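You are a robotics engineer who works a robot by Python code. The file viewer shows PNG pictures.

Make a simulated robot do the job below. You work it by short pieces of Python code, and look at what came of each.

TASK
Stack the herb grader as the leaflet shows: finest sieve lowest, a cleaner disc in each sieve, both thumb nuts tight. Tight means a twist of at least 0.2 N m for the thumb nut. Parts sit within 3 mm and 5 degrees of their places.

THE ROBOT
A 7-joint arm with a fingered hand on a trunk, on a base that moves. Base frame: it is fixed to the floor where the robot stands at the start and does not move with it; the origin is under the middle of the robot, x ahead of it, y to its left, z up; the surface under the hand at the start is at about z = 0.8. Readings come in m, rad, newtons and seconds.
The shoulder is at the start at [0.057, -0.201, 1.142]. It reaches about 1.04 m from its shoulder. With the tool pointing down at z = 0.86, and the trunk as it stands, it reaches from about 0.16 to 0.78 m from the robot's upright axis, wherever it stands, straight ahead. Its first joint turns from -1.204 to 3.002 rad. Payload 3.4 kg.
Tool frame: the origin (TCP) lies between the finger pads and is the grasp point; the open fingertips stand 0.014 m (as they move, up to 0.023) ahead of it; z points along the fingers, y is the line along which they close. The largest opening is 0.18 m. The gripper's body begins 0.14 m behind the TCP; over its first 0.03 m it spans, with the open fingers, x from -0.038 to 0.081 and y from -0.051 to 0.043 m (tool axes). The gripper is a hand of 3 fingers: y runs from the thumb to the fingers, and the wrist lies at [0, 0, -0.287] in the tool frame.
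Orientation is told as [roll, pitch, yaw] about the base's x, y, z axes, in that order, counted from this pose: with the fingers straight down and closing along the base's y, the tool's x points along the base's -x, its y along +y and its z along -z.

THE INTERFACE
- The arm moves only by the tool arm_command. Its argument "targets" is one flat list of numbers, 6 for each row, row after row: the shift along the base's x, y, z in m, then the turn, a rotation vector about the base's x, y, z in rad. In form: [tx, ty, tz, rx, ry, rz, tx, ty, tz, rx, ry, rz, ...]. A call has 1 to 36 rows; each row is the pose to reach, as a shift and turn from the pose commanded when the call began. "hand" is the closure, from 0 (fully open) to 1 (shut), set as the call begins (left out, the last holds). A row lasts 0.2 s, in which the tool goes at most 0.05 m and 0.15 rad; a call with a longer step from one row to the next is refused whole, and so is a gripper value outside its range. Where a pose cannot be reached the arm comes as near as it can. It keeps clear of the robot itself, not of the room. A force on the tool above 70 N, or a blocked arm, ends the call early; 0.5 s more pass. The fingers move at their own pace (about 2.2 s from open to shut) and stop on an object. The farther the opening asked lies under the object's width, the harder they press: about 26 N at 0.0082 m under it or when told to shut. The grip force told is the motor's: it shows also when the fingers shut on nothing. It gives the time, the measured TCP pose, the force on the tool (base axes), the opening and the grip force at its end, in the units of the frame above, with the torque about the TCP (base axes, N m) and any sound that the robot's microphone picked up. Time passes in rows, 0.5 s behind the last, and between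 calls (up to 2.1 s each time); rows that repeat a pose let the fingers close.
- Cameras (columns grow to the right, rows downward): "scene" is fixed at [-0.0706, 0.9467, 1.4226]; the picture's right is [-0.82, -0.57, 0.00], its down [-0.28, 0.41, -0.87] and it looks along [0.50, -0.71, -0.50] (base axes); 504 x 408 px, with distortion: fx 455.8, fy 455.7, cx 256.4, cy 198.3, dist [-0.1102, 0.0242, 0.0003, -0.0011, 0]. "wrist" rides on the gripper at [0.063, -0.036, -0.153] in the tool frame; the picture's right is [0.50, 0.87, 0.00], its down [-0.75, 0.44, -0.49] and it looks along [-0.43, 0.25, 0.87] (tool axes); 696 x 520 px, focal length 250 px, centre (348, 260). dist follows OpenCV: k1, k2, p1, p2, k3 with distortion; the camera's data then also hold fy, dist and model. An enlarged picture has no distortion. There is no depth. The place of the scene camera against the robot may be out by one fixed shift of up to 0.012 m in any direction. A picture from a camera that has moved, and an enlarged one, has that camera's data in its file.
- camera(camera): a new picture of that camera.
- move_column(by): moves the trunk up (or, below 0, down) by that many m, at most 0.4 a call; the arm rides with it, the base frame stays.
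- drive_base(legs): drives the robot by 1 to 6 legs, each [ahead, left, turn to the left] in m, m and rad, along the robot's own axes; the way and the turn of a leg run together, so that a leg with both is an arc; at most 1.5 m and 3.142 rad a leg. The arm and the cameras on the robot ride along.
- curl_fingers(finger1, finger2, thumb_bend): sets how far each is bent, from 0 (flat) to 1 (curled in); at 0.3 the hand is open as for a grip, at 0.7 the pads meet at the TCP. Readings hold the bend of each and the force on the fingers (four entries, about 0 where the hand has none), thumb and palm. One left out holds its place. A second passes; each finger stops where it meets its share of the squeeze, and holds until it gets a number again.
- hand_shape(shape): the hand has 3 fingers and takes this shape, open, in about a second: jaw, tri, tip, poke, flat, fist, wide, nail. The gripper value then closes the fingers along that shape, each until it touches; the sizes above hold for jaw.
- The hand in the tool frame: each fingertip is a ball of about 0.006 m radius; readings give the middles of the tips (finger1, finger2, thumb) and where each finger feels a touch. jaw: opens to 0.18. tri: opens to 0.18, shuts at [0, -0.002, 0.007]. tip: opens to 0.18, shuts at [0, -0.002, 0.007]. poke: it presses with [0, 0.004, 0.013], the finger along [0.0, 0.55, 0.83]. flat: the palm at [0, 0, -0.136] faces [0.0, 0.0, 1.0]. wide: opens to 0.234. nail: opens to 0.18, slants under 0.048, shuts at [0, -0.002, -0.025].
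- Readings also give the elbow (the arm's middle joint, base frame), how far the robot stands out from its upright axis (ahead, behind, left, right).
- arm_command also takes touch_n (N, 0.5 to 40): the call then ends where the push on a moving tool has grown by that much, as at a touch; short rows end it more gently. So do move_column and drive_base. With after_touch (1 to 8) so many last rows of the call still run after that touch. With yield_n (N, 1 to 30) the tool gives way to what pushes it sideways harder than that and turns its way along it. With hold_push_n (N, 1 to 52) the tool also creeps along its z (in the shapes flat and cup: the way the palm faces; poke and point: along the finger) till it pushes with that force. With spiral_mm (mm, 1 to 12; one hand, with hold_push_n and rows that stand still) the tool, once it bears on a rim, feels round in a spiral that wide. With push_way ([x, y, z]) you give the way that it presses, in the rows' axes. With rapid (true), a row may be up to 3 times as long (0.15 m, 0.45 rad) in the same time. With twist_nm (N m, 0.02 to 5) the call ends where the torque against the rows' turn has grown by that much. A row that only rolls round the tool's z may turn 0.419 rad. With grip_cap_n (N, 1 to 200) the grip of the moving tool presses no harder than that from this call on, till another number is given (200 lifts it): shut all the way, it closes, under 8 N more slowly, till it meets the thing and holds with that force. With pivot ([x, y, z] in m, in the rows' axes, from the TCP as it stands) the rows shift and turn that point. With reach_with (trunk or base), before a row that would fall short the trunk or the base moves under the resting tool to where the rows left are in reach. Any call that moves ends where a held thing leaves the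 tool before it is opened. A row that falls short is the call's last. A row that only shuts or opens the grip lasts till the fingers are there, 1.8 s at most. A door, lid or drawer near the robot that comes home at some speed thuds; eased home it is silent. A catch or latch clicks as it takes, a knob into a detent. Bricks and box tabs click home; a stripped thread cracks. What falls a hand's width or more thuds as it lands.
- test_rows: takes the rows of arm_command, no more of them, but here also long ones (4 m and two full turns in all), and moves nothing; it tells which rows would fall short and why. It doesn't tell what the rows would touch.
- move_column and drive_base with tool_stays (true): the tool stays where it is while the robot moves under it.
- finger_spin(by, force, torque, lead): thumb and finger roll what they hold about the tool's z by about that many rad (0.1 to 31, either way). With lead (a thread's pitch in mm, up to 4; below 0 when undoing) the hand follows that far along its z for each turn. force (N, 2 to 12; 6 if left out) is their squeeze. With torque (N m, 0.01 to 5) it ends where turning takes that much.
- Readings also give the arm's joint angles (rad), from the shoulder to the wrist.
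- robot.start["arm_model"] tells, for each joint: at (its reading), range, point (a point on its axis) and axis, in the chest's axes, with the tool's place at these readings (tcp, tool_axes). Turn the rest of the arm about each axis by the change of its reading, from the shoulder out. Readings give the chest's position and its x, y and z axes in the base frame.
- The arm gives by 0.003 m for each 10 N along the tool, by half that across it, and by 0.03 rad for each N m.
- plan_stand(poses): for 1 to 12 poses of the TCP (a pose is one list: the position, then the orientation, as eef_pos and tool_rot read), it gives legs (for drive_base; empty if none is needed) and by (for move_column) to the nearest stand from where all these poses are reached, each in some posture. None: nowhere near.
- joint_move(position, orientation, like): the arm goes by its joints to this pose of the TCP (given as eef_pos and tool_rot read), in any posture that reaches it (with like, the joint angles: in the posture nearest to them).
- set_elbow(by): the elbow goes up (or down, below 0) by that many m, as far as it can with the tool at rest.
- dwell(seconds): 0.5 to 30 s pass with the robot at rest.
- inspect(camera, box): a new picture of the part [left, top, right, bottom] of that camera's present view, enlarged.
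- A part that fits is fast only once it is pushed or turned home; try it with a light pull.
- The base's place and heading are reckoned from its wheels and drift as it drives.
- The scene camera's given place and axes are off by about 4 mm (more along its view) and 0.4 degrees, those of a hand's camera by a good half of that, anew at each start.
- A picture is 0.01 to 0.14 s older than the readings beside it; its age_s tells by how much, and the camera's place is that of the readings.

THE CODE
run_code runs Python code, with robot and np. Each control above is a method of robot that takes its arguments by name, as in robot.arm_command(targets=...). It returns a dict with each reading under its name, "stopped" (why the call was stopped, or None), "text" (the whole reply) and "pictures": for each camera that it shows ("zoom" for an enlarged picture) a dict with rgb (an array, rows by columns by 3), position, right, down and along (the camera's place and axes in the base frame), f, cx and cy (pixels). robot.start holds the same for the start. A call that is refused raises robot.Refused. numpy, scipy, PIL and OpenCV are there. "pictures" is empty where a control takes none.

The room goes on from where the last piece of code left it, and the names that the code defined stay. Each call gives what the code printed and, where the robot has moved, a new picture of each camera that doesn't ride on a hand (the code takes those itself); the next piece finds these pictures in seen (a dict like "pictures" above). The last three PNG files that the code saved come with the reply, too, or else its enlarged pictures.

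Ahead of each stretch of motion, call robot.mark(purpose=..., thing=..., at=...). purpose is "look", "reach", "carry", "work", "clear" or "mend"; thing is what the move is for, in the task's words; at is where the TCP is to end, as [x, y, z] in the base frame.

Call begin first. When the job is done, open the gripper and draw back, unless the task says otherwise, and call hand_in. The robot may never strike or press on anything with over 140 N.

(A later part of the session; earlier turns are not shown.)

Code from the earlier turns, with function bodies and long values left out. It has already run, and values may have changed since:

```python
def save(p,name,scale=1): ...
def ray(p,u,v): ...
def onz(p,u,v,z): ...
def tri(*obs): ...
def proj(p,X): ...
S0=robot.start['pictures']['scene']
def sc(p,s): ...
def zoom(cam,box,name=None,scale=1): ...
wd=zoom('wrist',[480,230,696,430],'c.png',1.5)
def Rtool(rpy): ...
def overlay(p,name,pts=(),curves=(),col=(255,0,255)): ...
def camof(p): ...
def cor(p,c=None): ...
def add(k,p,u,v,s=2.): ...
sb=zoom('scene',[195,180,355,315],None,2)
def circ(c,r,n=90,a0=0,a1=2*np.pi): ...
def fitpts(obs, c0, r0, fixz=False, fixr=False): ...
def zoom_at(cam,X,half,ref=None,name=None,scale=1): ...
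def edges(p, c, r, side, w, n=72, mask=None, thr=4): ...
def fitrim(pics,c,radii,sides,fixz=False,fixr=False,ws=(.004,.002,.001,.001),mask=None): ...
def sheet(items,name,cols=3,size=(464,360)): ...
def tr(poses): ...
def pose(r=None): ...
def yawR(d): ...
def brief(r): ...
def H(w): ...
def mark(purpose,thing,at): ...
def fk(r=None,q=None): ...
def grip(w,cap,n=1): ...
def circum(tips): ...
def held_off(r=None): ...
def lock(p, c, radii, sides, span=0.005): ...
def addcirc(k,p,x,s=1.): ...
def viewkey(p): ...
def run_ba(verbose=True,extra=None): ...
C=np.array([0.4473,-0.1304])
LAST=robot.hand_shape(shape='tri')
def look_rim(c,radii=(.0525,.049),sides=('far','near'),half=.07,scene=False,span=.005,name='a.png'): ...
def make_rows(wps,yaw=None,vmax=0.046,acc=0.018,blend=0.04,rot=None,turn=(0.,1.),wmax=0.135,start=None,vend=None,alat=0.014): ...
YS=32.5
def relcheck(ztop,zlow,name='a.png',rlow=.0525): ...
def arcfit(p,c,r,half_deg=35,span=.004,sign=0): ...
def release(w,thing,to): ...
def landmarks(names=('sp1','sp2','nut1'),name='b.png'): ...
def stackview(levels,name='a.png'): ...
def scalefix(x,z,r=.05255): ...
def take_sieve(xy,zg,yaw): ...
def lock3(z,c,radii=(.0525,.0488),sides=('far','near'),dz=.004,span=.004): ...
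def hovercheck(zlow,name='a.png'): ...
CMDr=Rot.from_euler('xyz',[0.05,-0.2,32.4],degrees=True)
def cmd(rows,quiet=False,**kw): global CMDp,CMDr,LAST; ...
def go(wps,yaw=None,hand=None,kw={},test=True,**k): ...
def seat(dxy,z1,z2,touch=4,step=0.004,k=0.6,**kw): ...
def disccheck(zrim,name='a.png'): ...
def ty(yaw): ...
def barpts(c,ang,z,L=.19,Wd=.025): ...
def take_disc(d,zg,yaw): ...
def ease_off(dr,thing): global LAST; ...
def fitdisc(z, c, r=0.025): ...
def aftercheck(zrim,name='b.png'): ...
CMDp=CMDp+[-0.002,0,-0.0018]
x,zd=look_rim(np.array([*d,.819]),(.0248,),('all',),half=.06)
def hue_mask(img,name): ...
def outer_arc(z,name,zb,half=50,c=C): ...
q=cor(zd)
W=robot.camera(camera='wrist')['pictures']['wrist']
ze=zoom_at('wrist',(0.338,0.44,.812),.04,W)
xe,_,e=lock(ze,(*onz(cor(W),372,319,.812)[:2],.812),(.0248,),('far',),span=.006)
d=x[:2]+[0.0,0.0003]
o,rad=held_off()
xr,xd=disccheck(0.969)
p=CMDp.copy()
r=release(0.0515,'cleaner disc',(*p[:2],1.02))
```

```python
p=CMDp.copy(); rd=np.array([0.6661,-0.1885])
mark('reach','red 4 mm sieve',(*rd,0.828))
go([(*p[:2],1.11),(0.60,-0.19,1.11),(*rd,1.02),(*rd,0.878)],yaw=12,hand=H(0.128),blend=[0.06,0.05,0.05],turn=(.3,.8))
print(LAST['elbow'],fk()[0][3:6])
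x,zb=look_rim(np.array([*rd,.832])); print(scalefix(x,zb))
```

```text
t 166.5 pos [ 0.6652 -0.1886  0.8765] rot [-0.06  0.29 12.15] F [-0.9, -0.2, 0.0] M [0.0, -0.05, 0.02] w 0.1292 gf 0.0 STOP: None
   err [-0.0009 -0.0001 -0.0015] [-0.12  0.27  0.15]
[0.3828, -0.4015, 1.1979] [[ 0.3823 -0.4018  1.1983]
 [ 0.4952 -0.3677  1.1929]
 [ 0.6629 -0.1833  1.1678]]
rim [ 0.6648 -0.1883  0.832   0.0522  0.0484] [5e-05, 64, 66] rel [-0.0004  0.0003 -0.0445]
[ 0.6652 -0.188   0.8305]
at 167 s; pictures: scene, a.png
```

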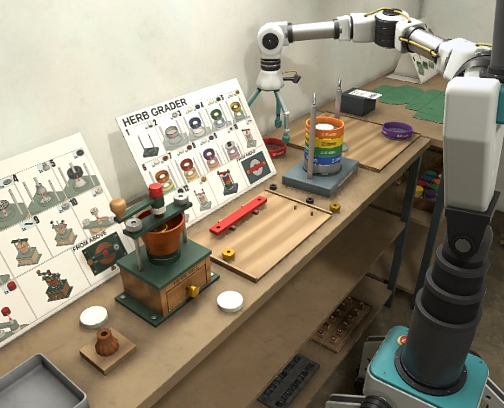

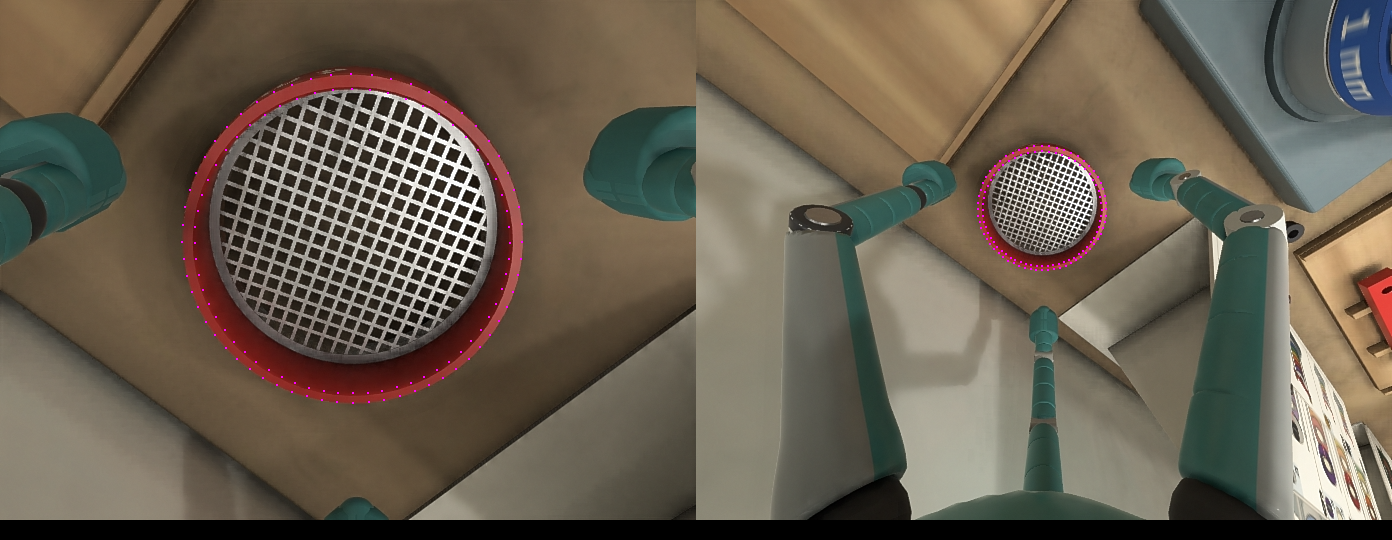

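```python
zside=zoom('wrist',[530,0,696,135],None,1.5)
sheet([(zside,[circ((*C,.8403),.0571,200),circ((*C,.866),.0525,200),circ((*C,.840),.0525,200),circ((*C,.892),.0525,200)])],'b.png',cols=1,size=(1044,780))
take_sieve(scalefix(x,zb)[:2]+[0.0005,0.0003],0.8285,12)
mark('carry','red 4 mm sieve',(*C,0.991))
p=CMDp.copy()
go([(*p[:2],1.0),(0.60,-0.17,1.135),(*C,1.135),(*C,1.011)],yaw=YS,blend=[0.07,0.05,0.04],turn=(.3,.75))
xc,cr=hovercheck(0.969)
```

```text
t 167.8 pos [ 0.6669 -0.1874  0.8275] rot [-0.06  0.29 12.15] F [-0.4, 0.1, 0.1] M [0.0, 0.0, 0.01] w 0.1292 gf 0.0 STOP: None
   err [ 0.0012  0.0003 -0.001 ] [-0.12  0.27  0.15]
t 169.0 pos [ 0.6668 -0.1876  0.8274] rot [ 0.06  0.29 12.15] F [-0.2, -0.3, 0.0] M [0.05, 0.01, 0.0] w 0.0967 gf 8.2 STOP: None
   err [ 0.0011  0.0001 -0.0011] [-0.    0.29  0.15]
ff [6.9, 6.6, 0.1, 0.1, 7.3, 0.1] tips [[0.0476, 0.0277, 0.0072], [-0.047, 0.0277, 0.0068], [-0.0006, -0.0561, 0.0073]]
[-0.0001 -0.0009] 0.05525148335087501
t 172.9 pos [ 0.4476 -0.1288  1.0109] rot [-0.17  0.17 32.31] F [0.8, 0.8, -1.7] M [-0.05, 0.0, 0.01] w 0.0966 gf 8.0 STOP: None
   err [ 0.0003  0.0016 -0.0001] [-0.24  0.05 -0.18]
held wrist [ 0.4485 -0.1309  1.014 ] [6e-05, 69, 71] rel [ 0.0009 -0.0021  0.0031] tips [-0.0006 -0.0011]
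ring arc [(np.float64(19.8), array([ 0.4477, -0.1306])), (np.float64(6.7), array([ 0.4513, -0.1264])), (np.float64(5.9), array([ 0.4471, -0.1318]))]
at 173 s; pictures: scene, b.png, a.png
```

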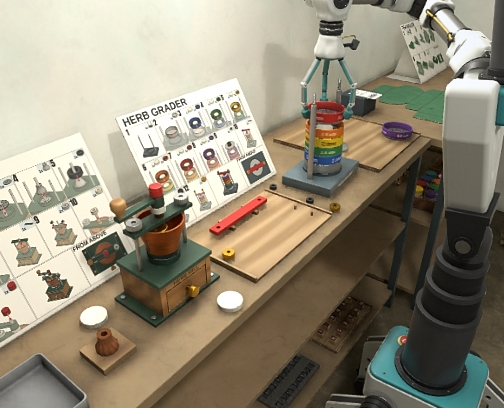

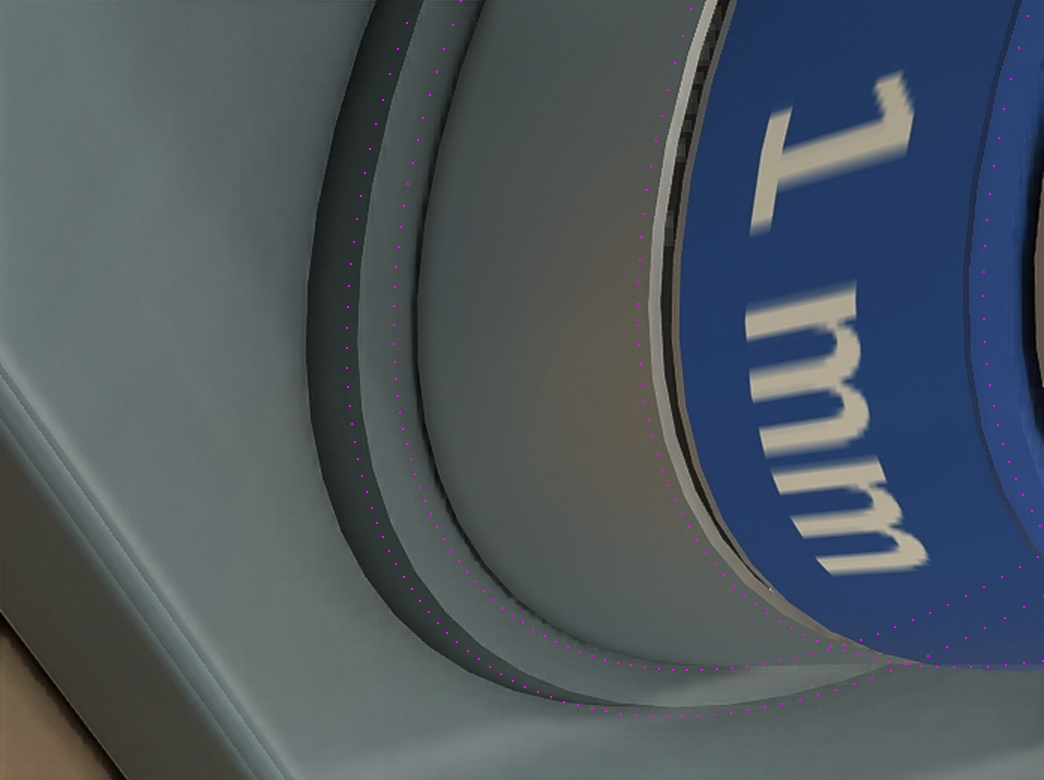

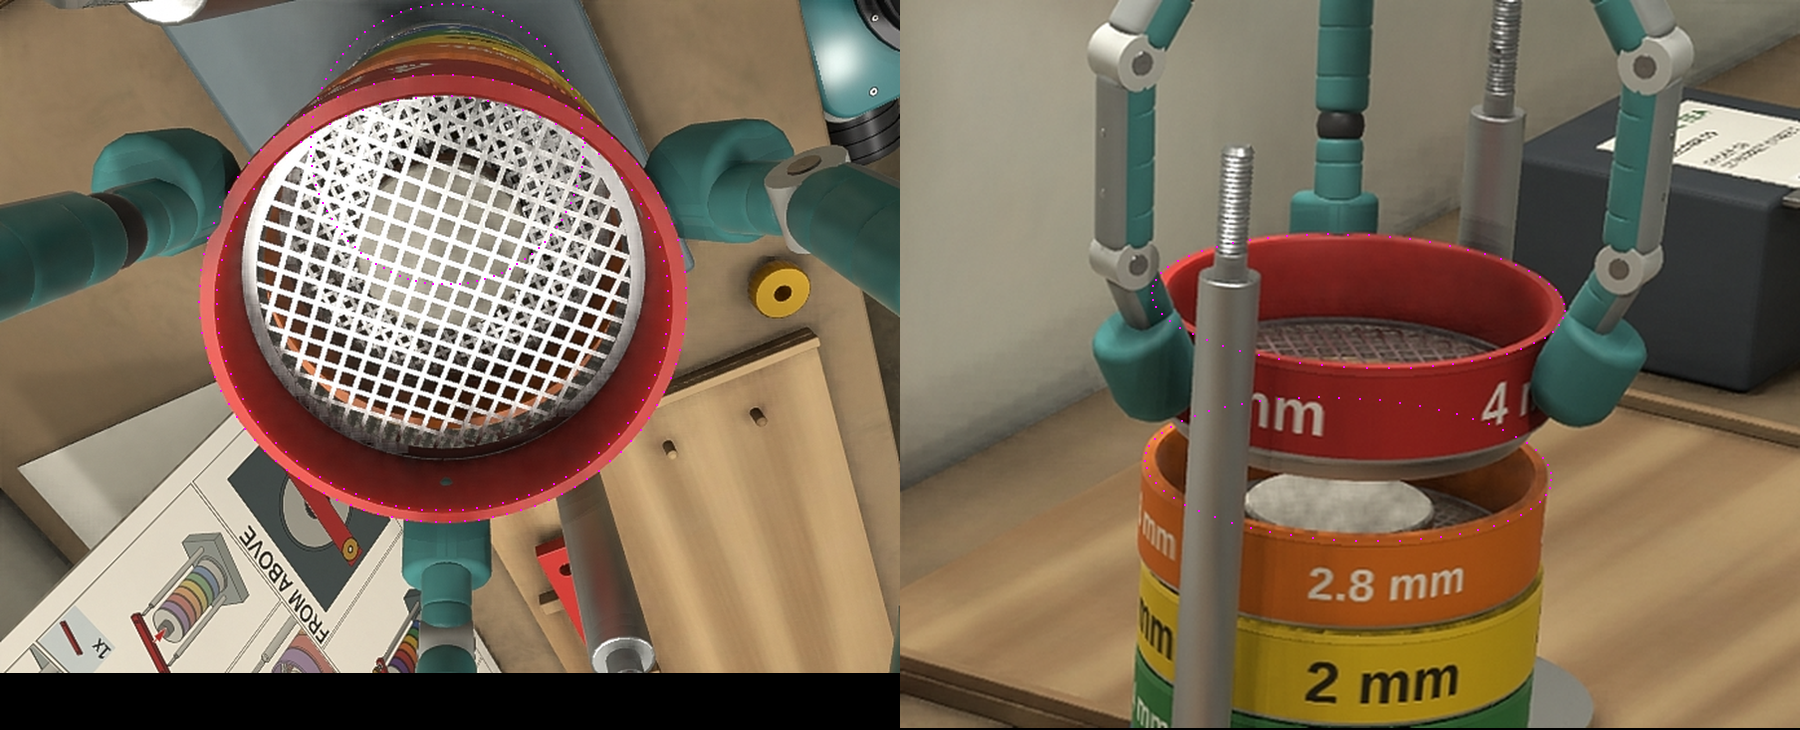

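```python
r=seat(cr+[0.0003,0.0]-xc[:2],1.001,0.984,touch=4,k=0.5)
xc,cr=hovercheck(0.969); print(xc[:2]-cr)
for nm,ps in {'edge':[[0.343,0.438,0.816,0,0,0.57],[0.343,0.438,1.0,0,0,0.57],[*C,1.0,0,0,0.57],[0.374,-0.562,0.835,0,0,0.57]],
 'far':[[0.52,0.62,0.816,0,0,0.57],[0.52,0.62,1.1,0,0,0.57],[*C,1.02,0,0,0.57],[0.51,-0.329,0.83,0,0,0.57]],
 'all':[[0.343,0.438,0.816,0,0,0.57],[0.52,0.62,0.816,0,0,0.57],[0.52,0.62,1.1,0,0,0.57],[*C,1.02,0,0,0.57],[0.374,-0.562,0.835,0,0,0.57]]}.items():
    r=robot.plan_stand(poses=[[float(v) for v in q] for q in ps]); print(nm,r['text'] if isinstance(r,dict) and 'text' in r else r)
```

```text
t 175.0 pos [ 0.4473 -0.1296  0.9908] rot [-0.06  0.06 32.31] F [0.2, 0.5, 0.9] M [0.03, -0.05, -0.02] w 0.0966 gf 8.2 STOP: stopped in row 8: the force on the tool changed by as much as was asked; the commanded pose now lies on the row's line, as far along as the tool got
   err [ 0.0003 -0.0003  0.    ] [-0.08  0.02 -0.19]
held wrist [ 0.4472 -0.1292  0.9946] [4e-05, 69, 70] rel [-0.0001  0.0004  0.0038] tips [-0.0007 -0.0012]
ring arc [(np.float64(19.2), array([ 0.4467, -0.1296])), (np.float64(6.4), array([ 0.4471, -0.131 ])), (np.float64(5.4), array([ 0.4461, -0.1316]))]
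[0.0005 0.0004]
edge legs: [[0.0, 0.15, 0.0]]
by: 0.0
far legs: [[0.0, 0.225, 0.0], [0.0, 0.0, 1.047]]
by: 0.0
all legs: [[0.075, 0.075, 0.0], [0.0, 0.0, 1.571]]
by: 0.1
at 175 s; pictures: scene, a.png
```

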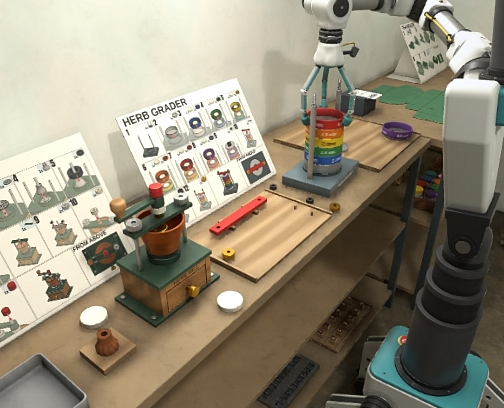

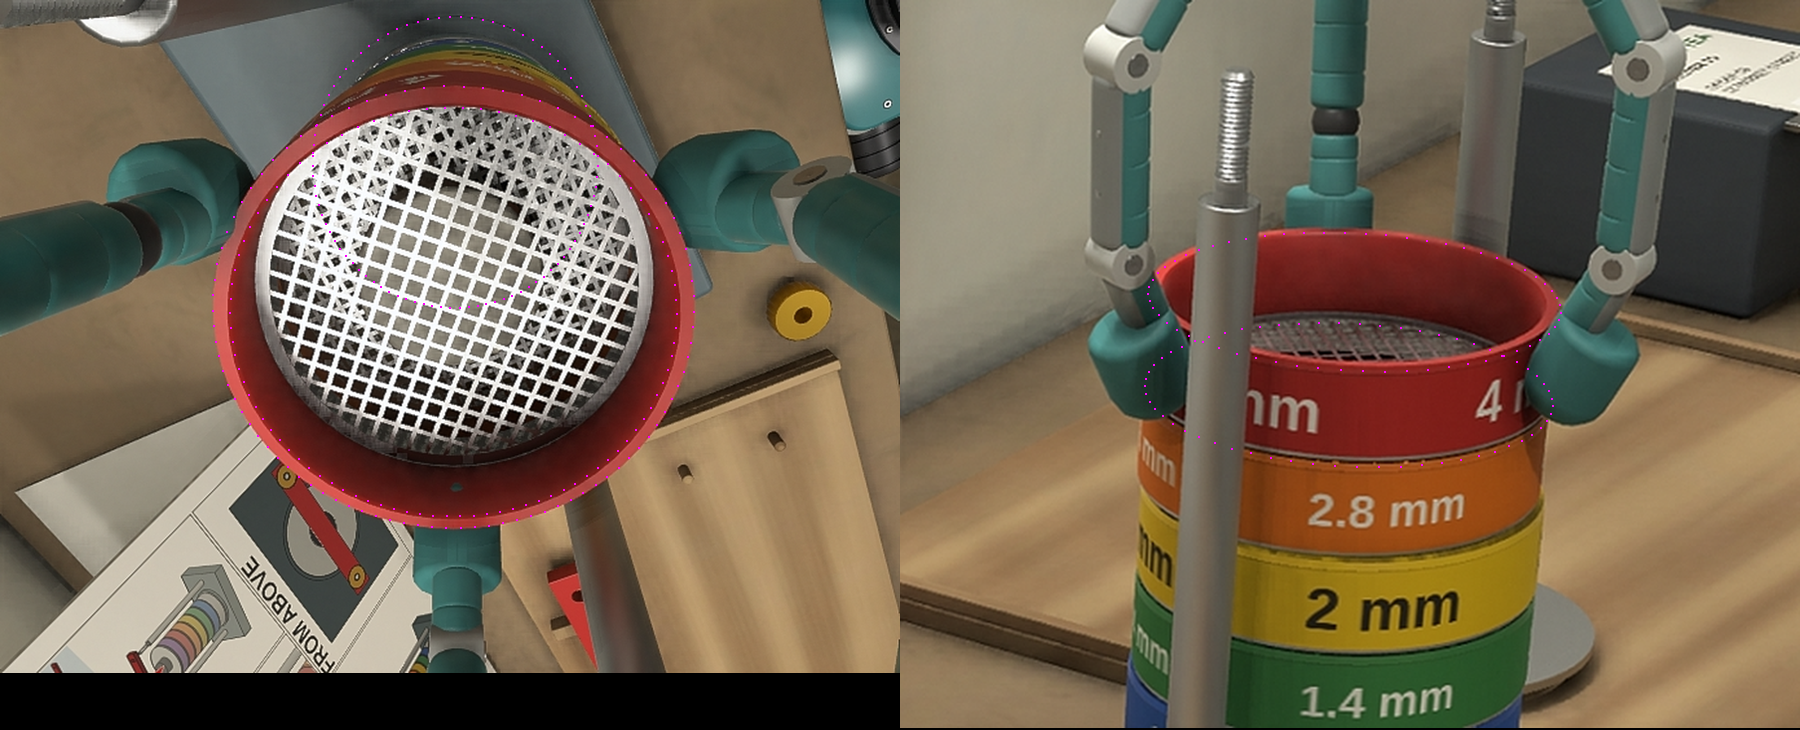

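```python
p=CMDp.copy(); release(0.125,'red 4 mm sieve',(*p[:2],1.12))
go([(*p[:2],1.125)])
print(LAST['stands out'],LAST['elbow'])
W=robot.camera(camera='wrist')['pictures']['wrist']; save(W,'a.png',1.5)
zoom('scene',[250,230,504,408],'b.png',2);
```

```text
t 176.4 pos [ 0.4482 -0.1304  0.9903] rot [-0.17  0.17 32.31] F [-0.6, -0.3, -0.1] M [0.02, -0.02, 0.03] w 0.1243 gf 0.1 STOP: None
   err [ 0.0012 -0.0011 -0.0005] [-0.24  0.05 -0.18]
t 177.9 pos [ 0.4457 -0.1286  1.124 ] rot [-0.06  0.17 32.31] F [-0.2, 0.2, 0.9] M [0.0, 0.0, -0.01] w 0.1244 gf 0.1 STOP: None
   err [-0.0013  0.0007 -0.001 ] [-0.14  0.11 -0.19]
[0.556, 0.256, 0.239, 0.519] [0.3009, -0.4389, 1.3227]
at 178 s; pictures: scene, a.png, b.png
```

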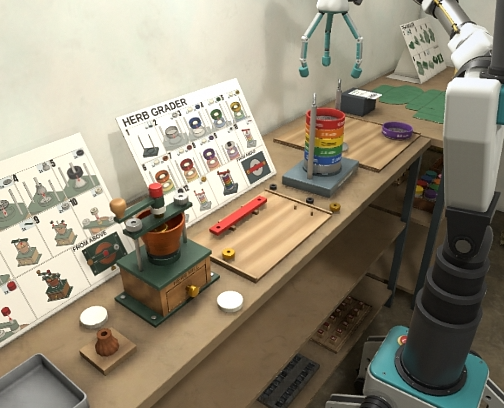

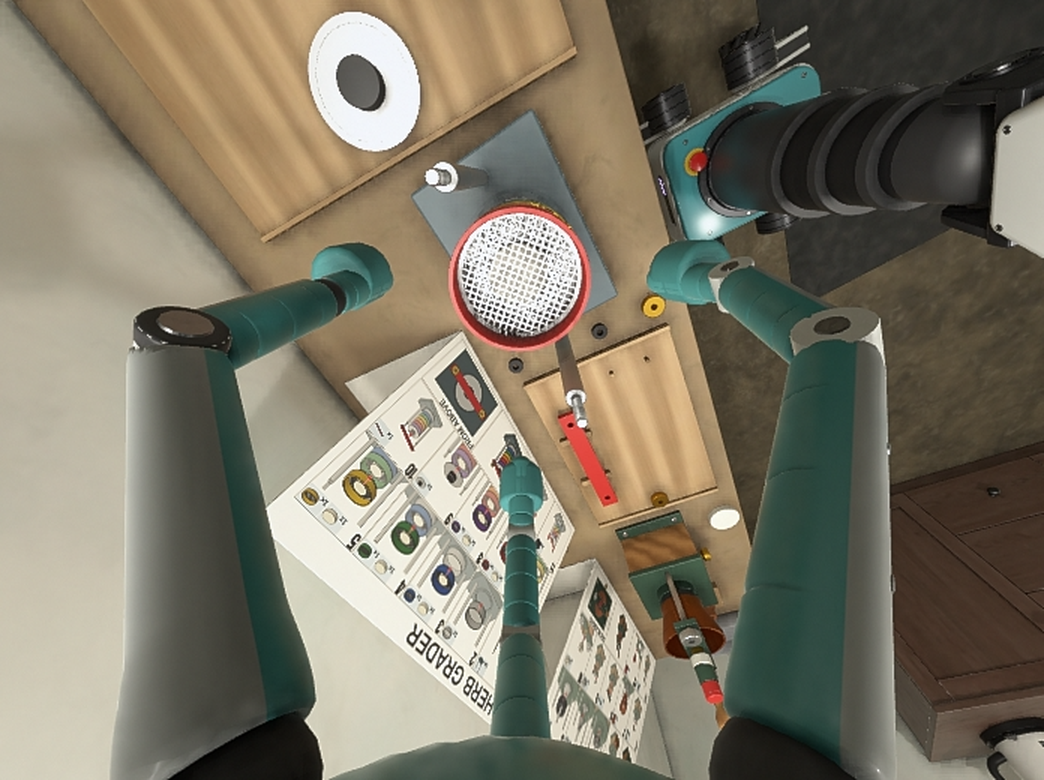

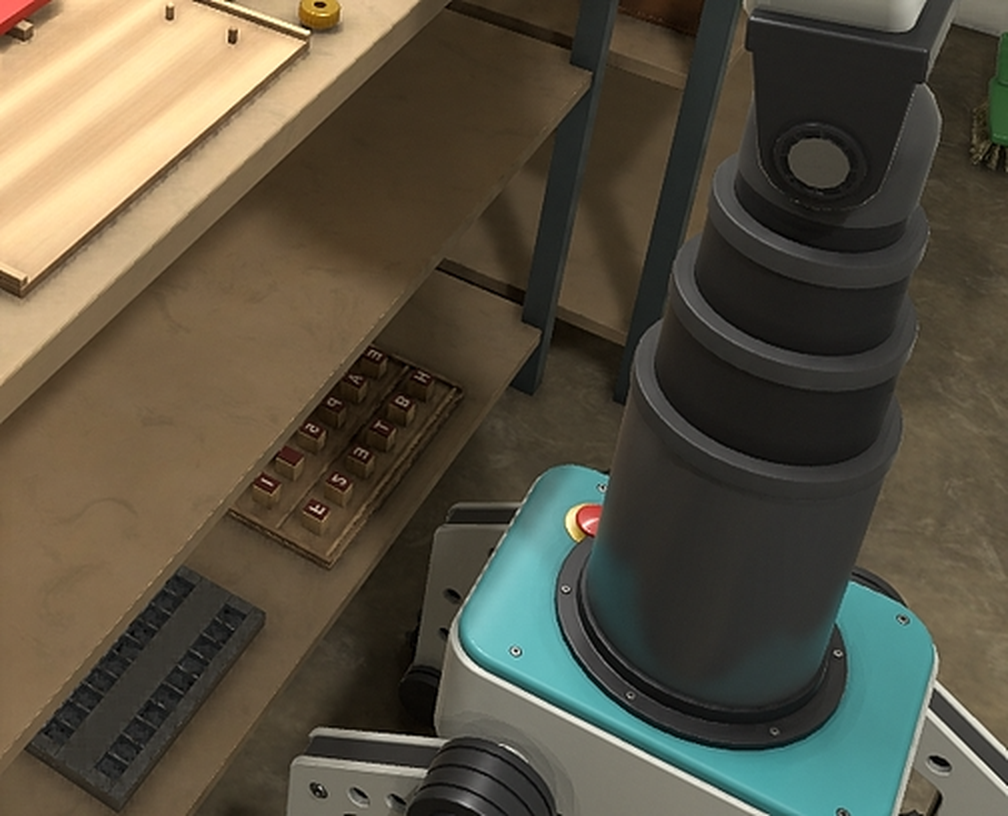

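```python
W6=W
zR=zoom_at('wrist',(0.4507,-0.2105,1.06),.018,W6,scale=1); zL=zoom_at('wrist',(0.444,-0.0505,1.06),.018,W6,scale=1)
zlid=zoom_at('wrist',(0.5107,-0.328,.825),.062,W6,scale=1)
sm=zoom('scene',[95,165,275,330],None,2); wm=zoom('wrist',[390,325,510,500],None,1.5)
sheet([(zR,[circ((0.4507,-0.2105,1.0746),.004,24),circ((0.4507,-0.2105,1.0425),.008,24)]),(zL,[circ((0.444,-0.0505,1.0746),.004,24),circ((0.4436,-0.0507,1.0425),.008,24)]),(zlid,[circ((0.5107,-0.328,.818),.0525,60),circ((0.5107,-0.328,.836),.020,30)])],'a.png',cols=2,size=(696,520))
save(sm,'b.png'); save(wm,'c.png')
```

```text
at 178 s; pictures: a.png, b.png, c.png
```

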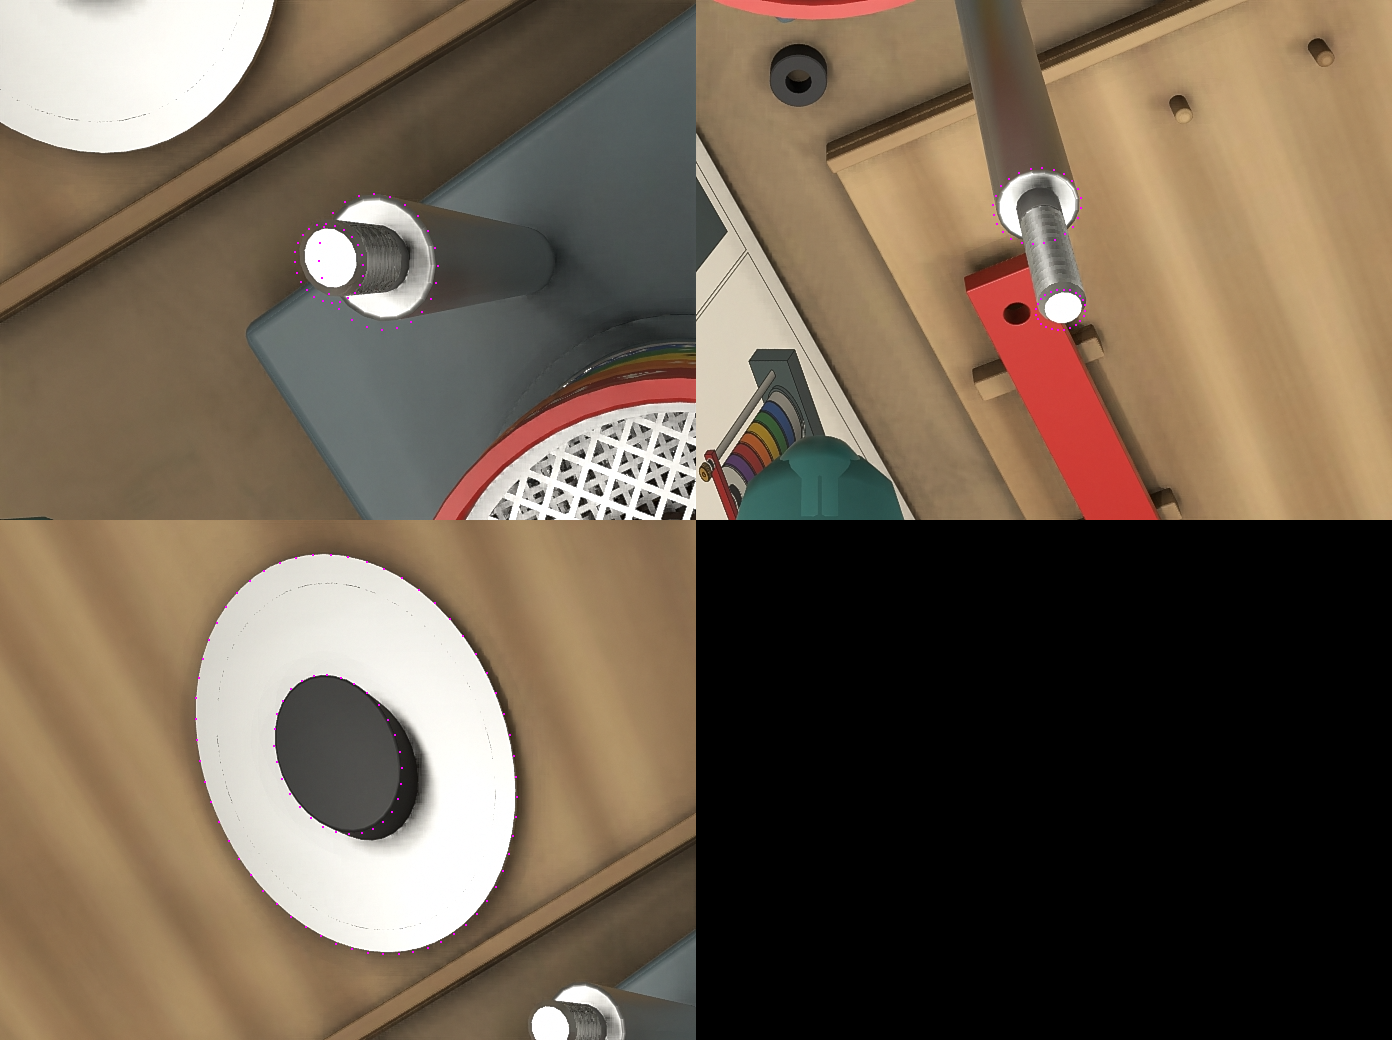

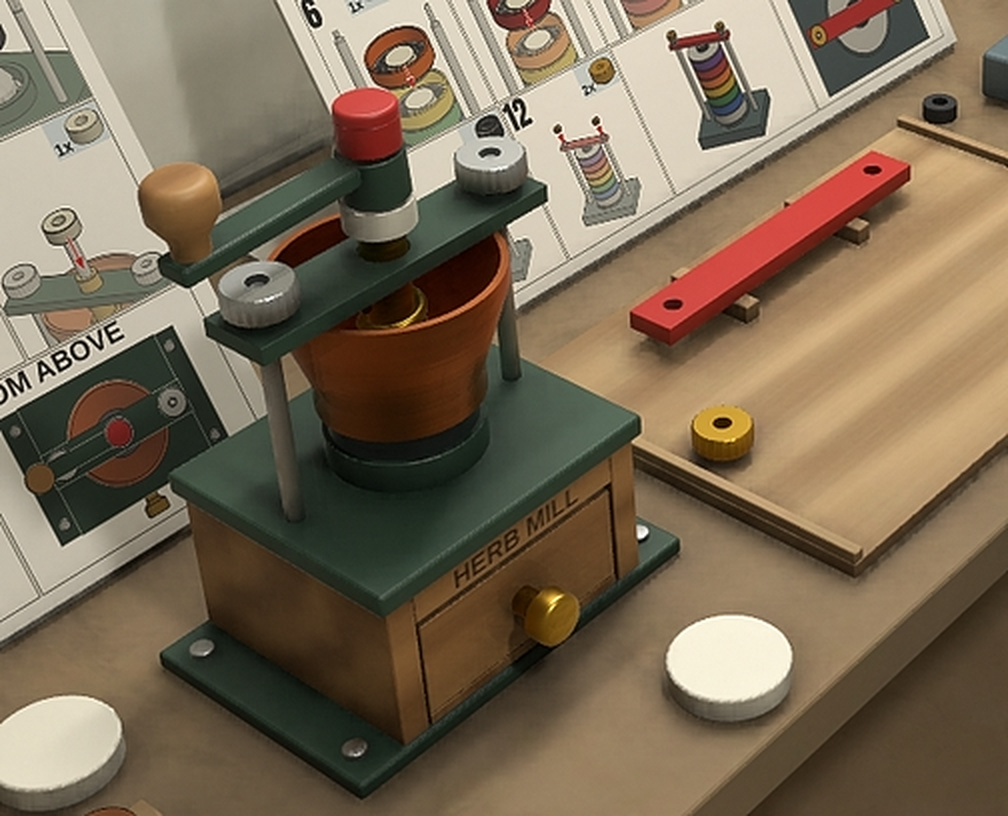

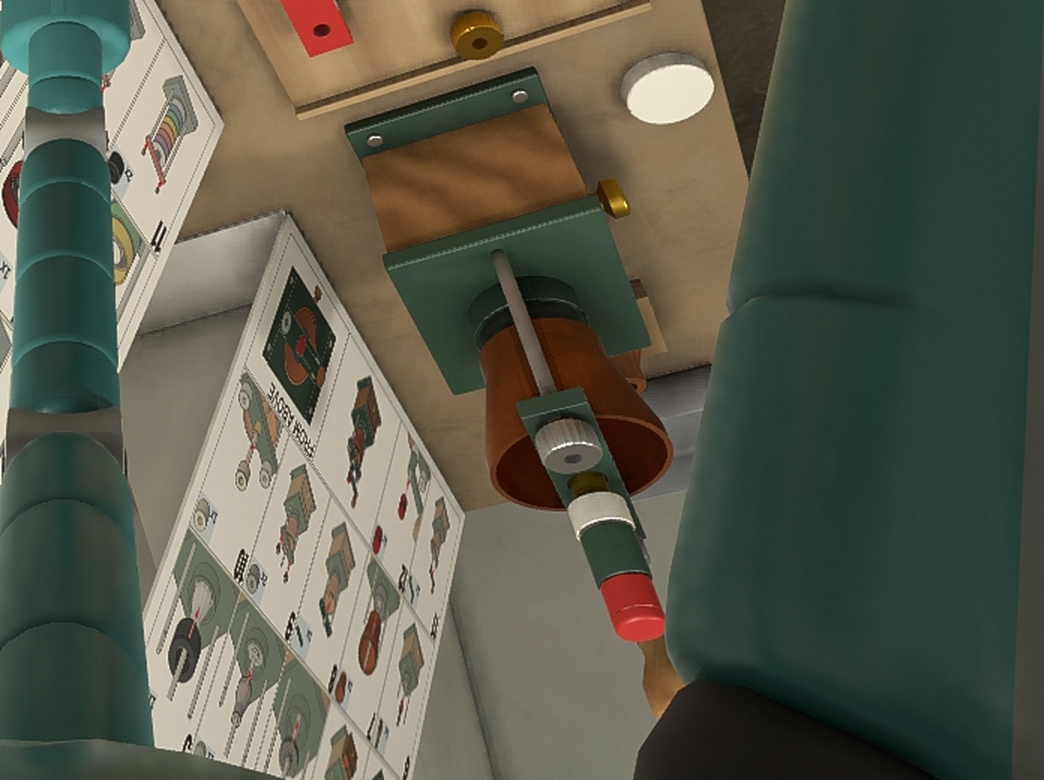

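```python
qs,qw=cor(sm),cor(wm)
for k,(a,b) in {'red cap':((366,108),(638,625)),'top fr':((641,419),(601,206)),'top fl':((384,600),(650,346)),'top bl':((171,476),(452,393)),'nut':((489,153),(572,458)),'drawer knob':((555,617),(618,198))}.items(): print(k,*tri((qs,*a),(qw,*b)))
print('crank knob',tri((qs,180,175),(cor(wd),935,705)))
print('crank knob top?',onz(qs,180,175,1.06))
x,_,e=lock(zlid,(0.5107,-0.328,.818),(.0525,),('far',)); print('lid',x,e)
x,_,e=lock(zlid,(0.5107,-0.328,.836),(.020,),('far',)); print('knob',x,e)
```

```text
red cap [0.4687 0.4767 1.036 ] [0.0013, 0.0013]
top fr [0.4051 0.4106 0.884 ] [0.0001, 0.0001]
top fl [0.4112 0.5472 0.8856] [0.0014, 0.0014]
top bl [0.5312 0.5422 0.8841] [0.0011, 0.0011]
nut [0.4663 0.4204 0.9911] [0.0005, 0.0005]
drawer knob [0.3931 0.4801 0.8372] [0.0002, 0.0002]
crank knob (array([0.4701, 0.5563, 1.0442]), [0.0007, 0.0007])
crank knob top? [0.4479 0.5725 1.06  ]
lid [ 0.5108 -0.3286  0.818   0.0522] [3e-05, 41, 41]
knob [ 0.5106 -0.3285  0.836   0.0197] [2e-05, 37, 37]
at 178 s; pictures: none, as the robot has not moved
```

```python
def sync():
    global CMDp,CMDr
    CMDp,CMDr=pose(); CMDp=CMDp.copy()
de=np.array([0.343,0.438])
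mark('reach','cleaner disc',(*de,0.816))
LAST=robot.drive_base(legs=[[0.0,0.17,0.0]]); brief(LAST); print(LAST['robot x, y, heading']); sync()
go([(0.35,0.32,1.10),(*de,1.0),(*de,0.862)],yaw=YS,hand=H(0.068),blend=[0.1,0.06])
print(LAST['joint angles'],LAST['elbow'])
x,zd=look_rim(np.array([*de,.8115]),(.0248,),('all',),half=.07,span=.01)
```

```text
t 179.6 pos [0.4463 0.037  1.1233] rot [ 0.23  0.06 32.09] F [0.0, -0.8, 0.1] M [0.03, 0.01, -0.01] w 0.1244 gf 0.2 STOP: None
[0.0022, 0.1739, -0.003]
t 183.5 pos [0.3417 0.4436 0.8612] rot [-0.34  0.17 32.66] F [-0.5, 0.7, -0.2] M [0.01, -0.01, 0.02] w 0.0674 gf 0.0 STOP: None
   err [-0.0013  0.0056 -0.0008] [-0.38 -0.04  0.16]
[2.072, -0.302, -1.909, 1.471, -1.133, 1.192, 2.621] [0.3903, 0.1137, 1.2693]
rim [0.3418 0.4397 0.8115 0.0249] [7e-05, 71, 71] rel [ 0.0001 -0.0039 -0.0497]
at 184 s; pictures: scene, a.png
```

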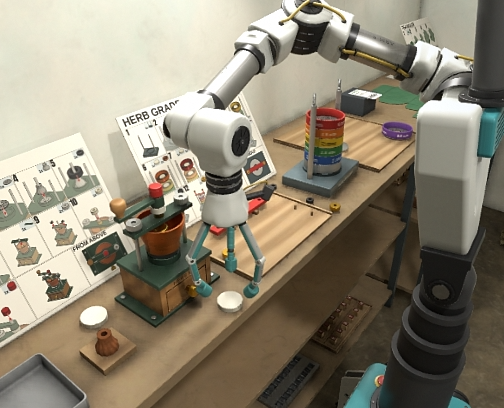

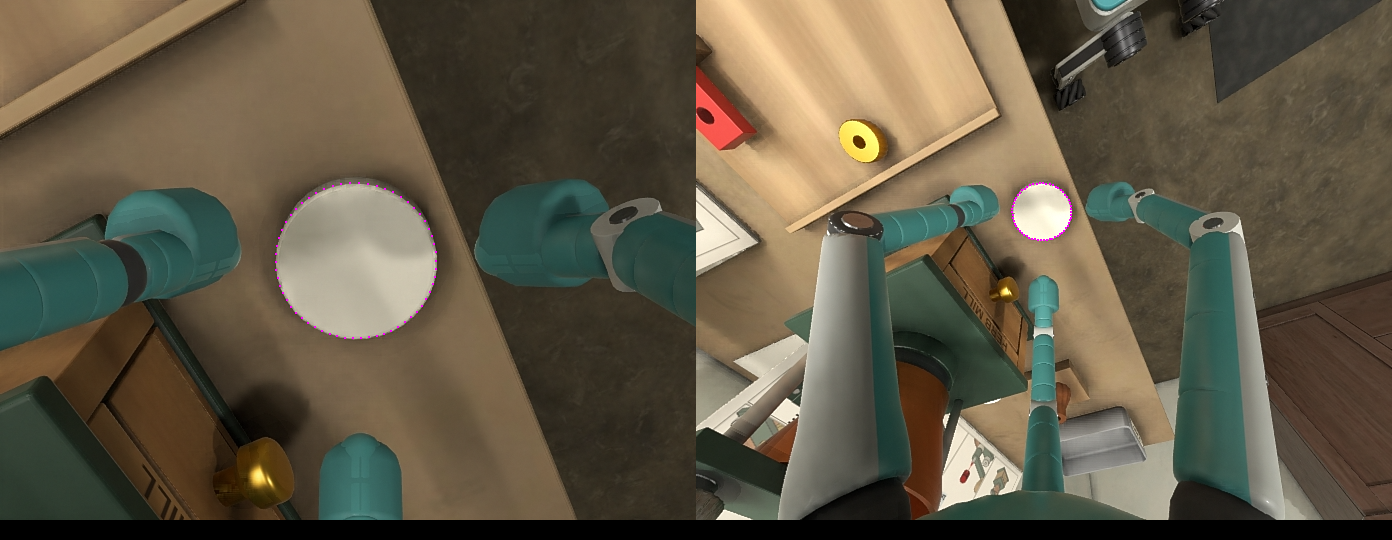

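```python
CMDp=CMDp+[-0.0008,0.0052,-0.0005]
take_disc(x[:2]+[0,0.0004],0.8165,YS)
mark('carry','cleaner disc',(*C,0.988))
p=CMDp.copy()
go([(*p[:2],0.95),(0.405,0.08,1.125),(*C,1.125),(*C,1.024)],yaw=YS,blend=[0.07,0.09,0.04])
print(LAST['joint angles'],LAST['elbow'])
W=robot.camera(camera='wrist')['pictures']['wrist']; z=zoom_at('wrist',(*C,.995),.075,W,scale=1.3)
xr,e=lock3(z,(*C,.995),dz=.002,span=.009); print('rim',xr,e)
sheet([(z,[circ(xr,.0525,60)])],'a.png',cols=1,size=(904,676))
```

```text
t 185.0 pos [0.3418 0.4404 0.8179] rot [-0.34  0.17 32.66] F [-0.4, 0.1, -0.9] M [0.0, -0.02, 0.0] w 0.0674 gf 0.1 STOP: None
   err [0.     0.0003 0.0014] [-0.38 -0.04  0.16]
t 185.9 pos [0.3419 0.4402 0.8178] rot [-0.34  0.17 32.66] F [0.3, 0.1, -0.6] M [0.01, 0.02, -0.04] w 0.0469 gf 6.0 STOP: None
   err [0.0001 0.0001 0.0013] [-0.38 -0.04  0.16]
ff [5.0, 4.9, 0.1, 0.1, 4.6, 0.0] tips [[0.0255, 0.0145, 0.007], [-0.025, 0.0139, 0.007], [-0.0005, -0.0285, 0.0069]]
[-0.0005  0.    ] 0.028821700903856648
t 191.6 pos [ 0.449  -0.1299  1.0254] rot [-0.34  0.17 32.66] F [0.3, 0.3, 0.0] M [-0.03, 0.0, -0.02] w 0.0468 gf 6.2 STOP: None
   err [0.0017 0.0005 0.0014] [-0.38 -0.04  0.16]
[2.253, 1.185, -1.819, 1.89, -1.293, 1.775, 1.705] [0.2036, -0.3749, 1.2357]
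rim [ 0.4463 -0.1307  0.9937] [6e-05, 47, 57]
at 192 s; pictures: scene, a.png
```

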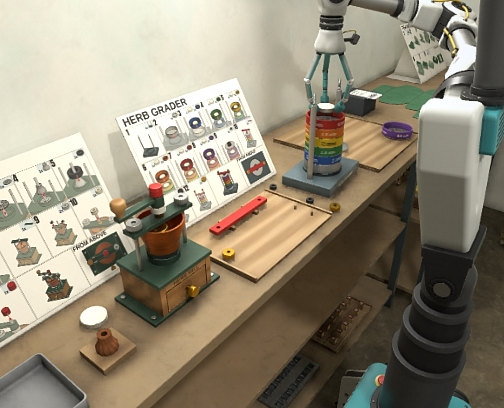

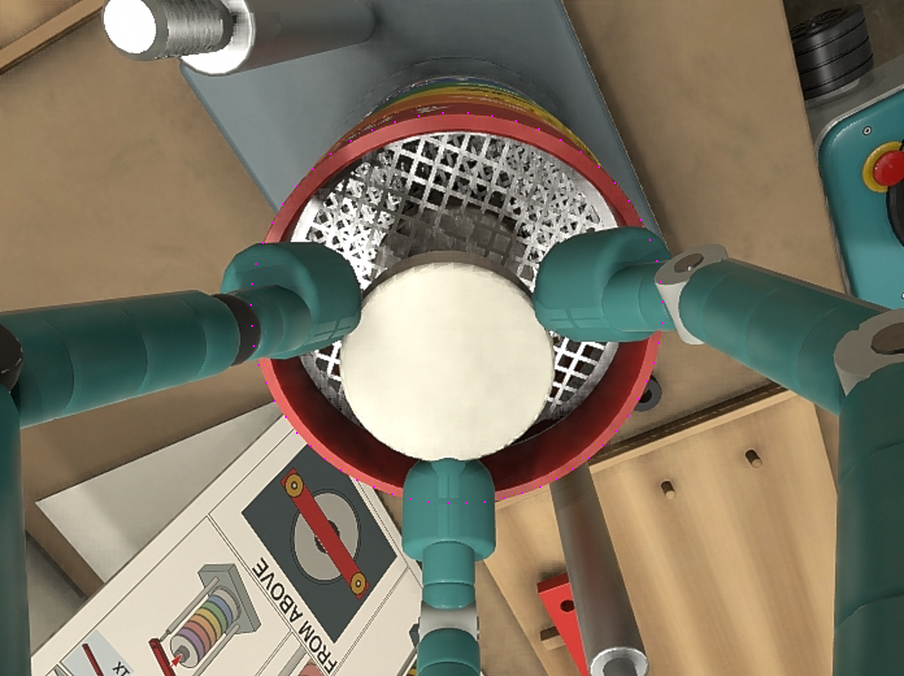

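```python
p,_=pose(); xd,_,e=lock(z,(*(p[:2]+held_off()[0]),p[2]-.0065),(.0249,),('far',),span=.003); print(xd,e,xd[:3]-p,held_off())
xd2,n=fitdisc(z,xd[:3]); print(xd2,n)
sh_=xr[:2]-(xd[:2]+xd2[:2])/2; print('shift',sh_); assert np.linalg.norm(sh_)<0.005
r=seat(sh_,1.01,0.983,touch=2.0,step=0.005,k=0.3); print(r['finger forces'])
assert pose()[0][2]<0.994
p=CMDp.copy(); r=release(0.0515,'cleaner disc',(*p[:2],1.045)); print(r['finger forces'],np.linalg.norm(np.array(r['fingertips'])[:,:2],axis=1))
go([(*p[:2],1.045)],vend=0.06,acc=0.010)
aftercheck(0.9945);
```

```text
[ 0.4476 -0.1332  1.0189  0.0245] [9e-05, 34, 40] [-0.0014 -0.0033 -0.0065] (array([-0.0001,  0.    ]), np.float64(0.028713040681749888))
[ 0.448  -0.1328  1.0189  0.0235] 65
shift [-0.0015  0.0022]
t 194.1 pos [ 0.4465 -0.1288  0.9888] rot [-0.23  0.11 32.66] F [0.0, -0.8, 0.8] M [0.03, -0.02, -0.02] w 0.0471 gf 6.2 STOP: stopped in row 9: the force on the tool changed by as much as was asked; the commanded pose now lies on the row's line, as far along as the tool got
   err [ 0.0002 -0.0008  0.    ] [-0.25 -0.03  0.16]
[5.7, 6.5, 0.0, 0.0, 5.0, 0.1]
t 195.2 pos [ 0.4467 -0.1289  0.9889] rot [-0.23  0.11 32.66] F [-0.9, -0.4, 0.9] M [0.0, -0.04, -0.01] w 0.0506 gf 0.1 STOP: None
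   err [ 0.0004 -0.0009  0.0001] [-0.25 -0.03  0.16]
[0.7, 1.7, 0.0, 0.1, 0.0, 0.0] [0.0308 0.0301 0.0309]
t 196.8 pos [ 0.4456 -0.13    1.045 ] rot [-0.34  0.17 32.66] F [0.0, 0.2, -0.4] M [-0.02, -0.03, 0.0] w 0.0527 gf 0.0 STOP: None
   err [-0.0007 -0.002   0.    ] [-0.38 -0.04  0.16]
rim [ 0.4472 -0.1302  0.9941] [5e-05, 49, 54] disc [ 0.4479 -0.13    0.9826  0.0239] 81 | disc-rim [0.0007 0.0002] rim-ring [0.0011 0.0012] disc-ring [0.0018 0.0014] 25.0
at 197 s; pictures: scene, b.png
```

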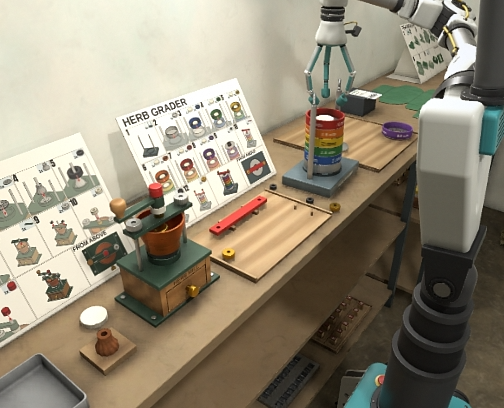

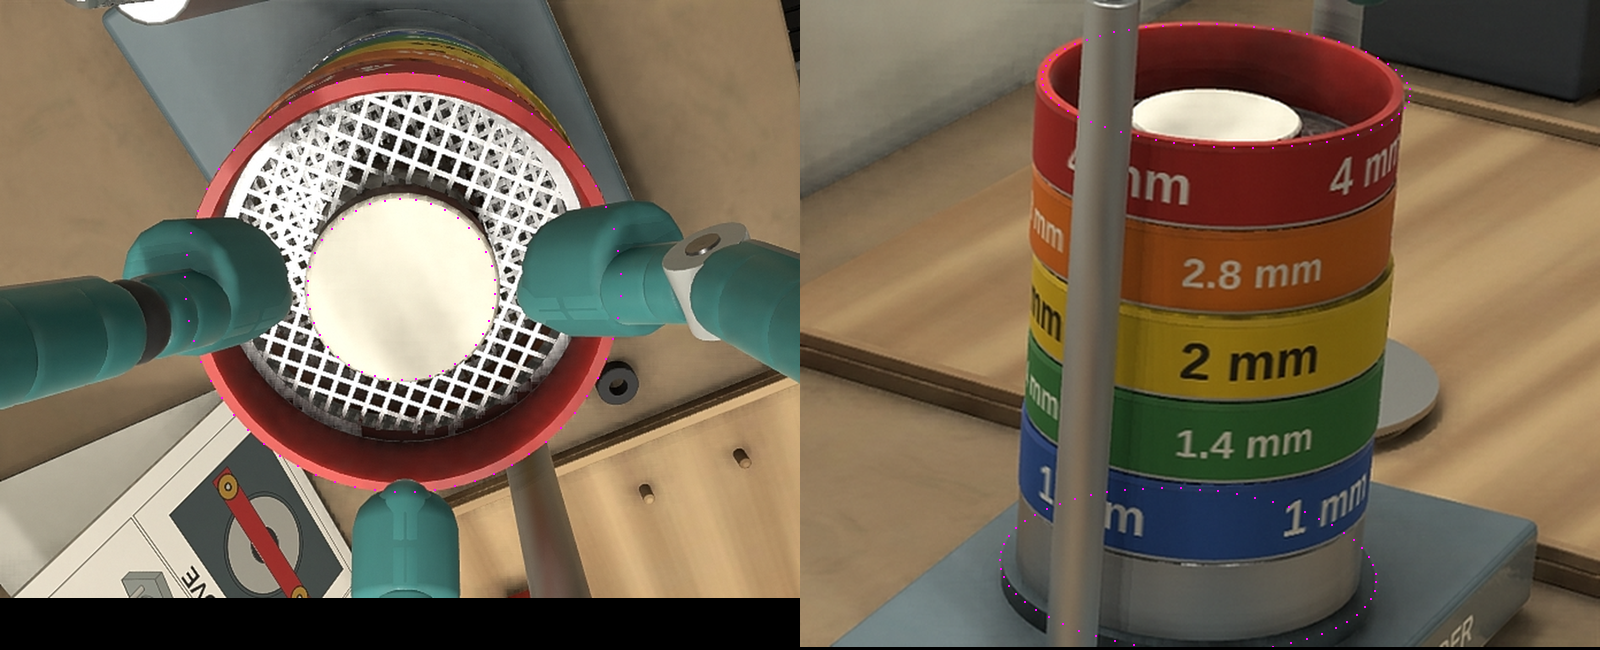

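```python
p=CMDp.copy(); pu=np.array([0.3742,-0.5622])
mark('reach','purple 5.6 mm sieve',(*pu,0.835))
go([(*p[:2],1.125),(0.41,-0.35,1.125),(*pu,0.99),(*pu,0.885)],yaw=YS,hand=H(0.128),blend=[0.045,0.09,0.06])
print(LAST['joint angles'],LAST['elbow'])
x,zb=look_rim(np.array([*pu,.839])); print(scalefix(x,zb))
```

```text
Traceback (most recent call last):
  File "code70", line 4, in <module>
    go([(*p[:2],1.125),(0.41,-0.35,1.125),(*pu,0.99),(*pu,0.885)],yaw=YS,hand=H(0.128),blend=[0.045,0.09,0.06])
    ~~^^^^^^^^^^^^^^^^^^^^^^^^^^^^^^^^^^^^^^^^^^^^^^^^^^^^^^^^^^^^^^^^^^^^^^^^^^^^^^^^^^^^^^^^^^^^^^^^^^^^^^^^^
  File "code37", line 19, in go
    if 'every row is in reach' not in t: raise RuntimeError(t)
                                         ^^^^^^^^^^^^^^^^^^^^^
RuntimeError: would fall short: row 9, 10, 11, 12, 13, 14, 15, 16, 17 (row 9: joint 1, 6 at its end (1 is at the shoulder); short by 0.045 m and 0.0 rad; another posture of the arm reaches the last pose; with reach_with the robot looks for a place from which the rows are in reach)
fingertips at the last pose, as now bent (base frame): [[0.343, -0.564, 0.877], [0.39, -0.534, 0.877], [0.392, -0.59, 0.878]]
at 197 s; pictures: scene
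```

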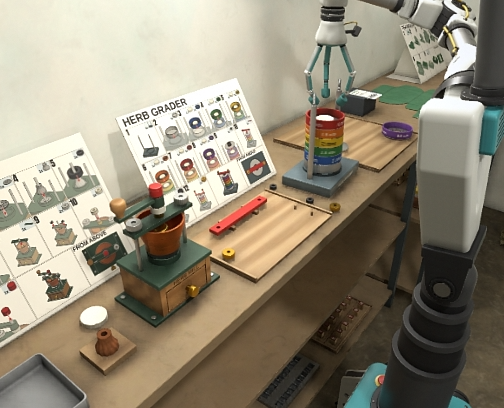

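```python
def test(wps,yaw,**k):
    rows=make_rows(wps,yaw,start=(CMDp,CMDr),**k); t=robot.test_rows(targets=[float(v) for v in rows.ravel()])['text']; return t.split('\nfingertips')[0]
print(LAST['joint angles'])
for wps,bl in [([(*p[:2],1.11),(0.43,-0.30,1.11),(0.41,-0.42,0.95),(*pu,0.93),(*pu,0.885)],[.03,.03,.06,.04]),
 ([(*p[:2],1.11),(0.50,-0.30,1.11),(0.50,-0.45,0.93),(*pu,0.92),(*pu,0.885)],[.03,.03,.06,.04]),
 ([(*p[:2],1.07),(0.56,-0.15,1.07),(0.55,-0.33,0.97),(*pu,0.93),(*pu,0.885)],[.03,.05,.06,.04])]:
    for yw in (YS,0,70): print(yw,test(wps,yw,blend=bl,turn=(.3,.9)))
```

```text
[2.251, 1.173, -1.765, 1.873, -1.274, 1.824, 1.712]
32.5 every row is in reach
0 every row is in reach
70 every row is in reach
32.5 every row is in reach
0 every row is in reach
70 every row is in reach
32.5 every row is in reach
0 every row is in reach
70 every row is in reach
at 197 s; pictures: scene
```

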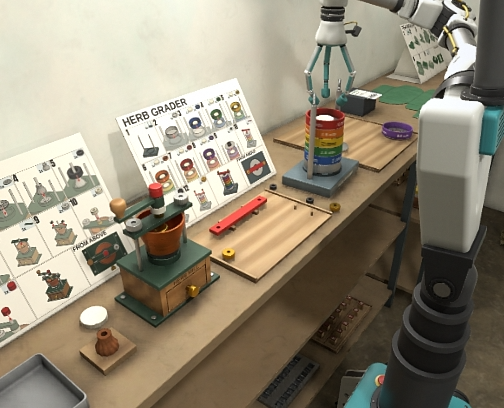

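```python
mark('reach','purple 5.6 mm sieve',(*pu,0.835))
go([(*p[:2],1.11),(0.452,-0.30,1.11),(0.42,-0.44,0.96),(*pu,0.93),(*pu,0.885)],yaw=YS,hand=H(0.128),blend=[.035,.04,.06,.04])
print(LAST['joint angles'],LAST['elbow'])
x,zb=look_rim(np.array([*pu,.839])); print(scalefix(x,zb))
```

```text
t 200.8 pos [ 0.3755 -0.5629  0.883 ] rot [-0.34  0.17 32.66] F [-0.4, 0.4, 0.2] M [0.03, 0.01, -0.02] w 0.1294 gf 0.0 STOP: None
   err [ 0.0013 -0.0007 -0.002 ] [-0.38 -0.04  0.16]
[2.349, 1.693, -2.019, 1.189, -1.73, 1.726, 0.499] [0.0484, -0.4186, 1.1218]
rim [ 0.371  -0.5634  0.839   0.0523  0.0486] [4e-05, 68, 70] rel [-0.0045 -0.0005 -0.044 ]
[ 0.3711 -0.5631  0.838 ]
at 201 s; pictures: scene, a.png
```

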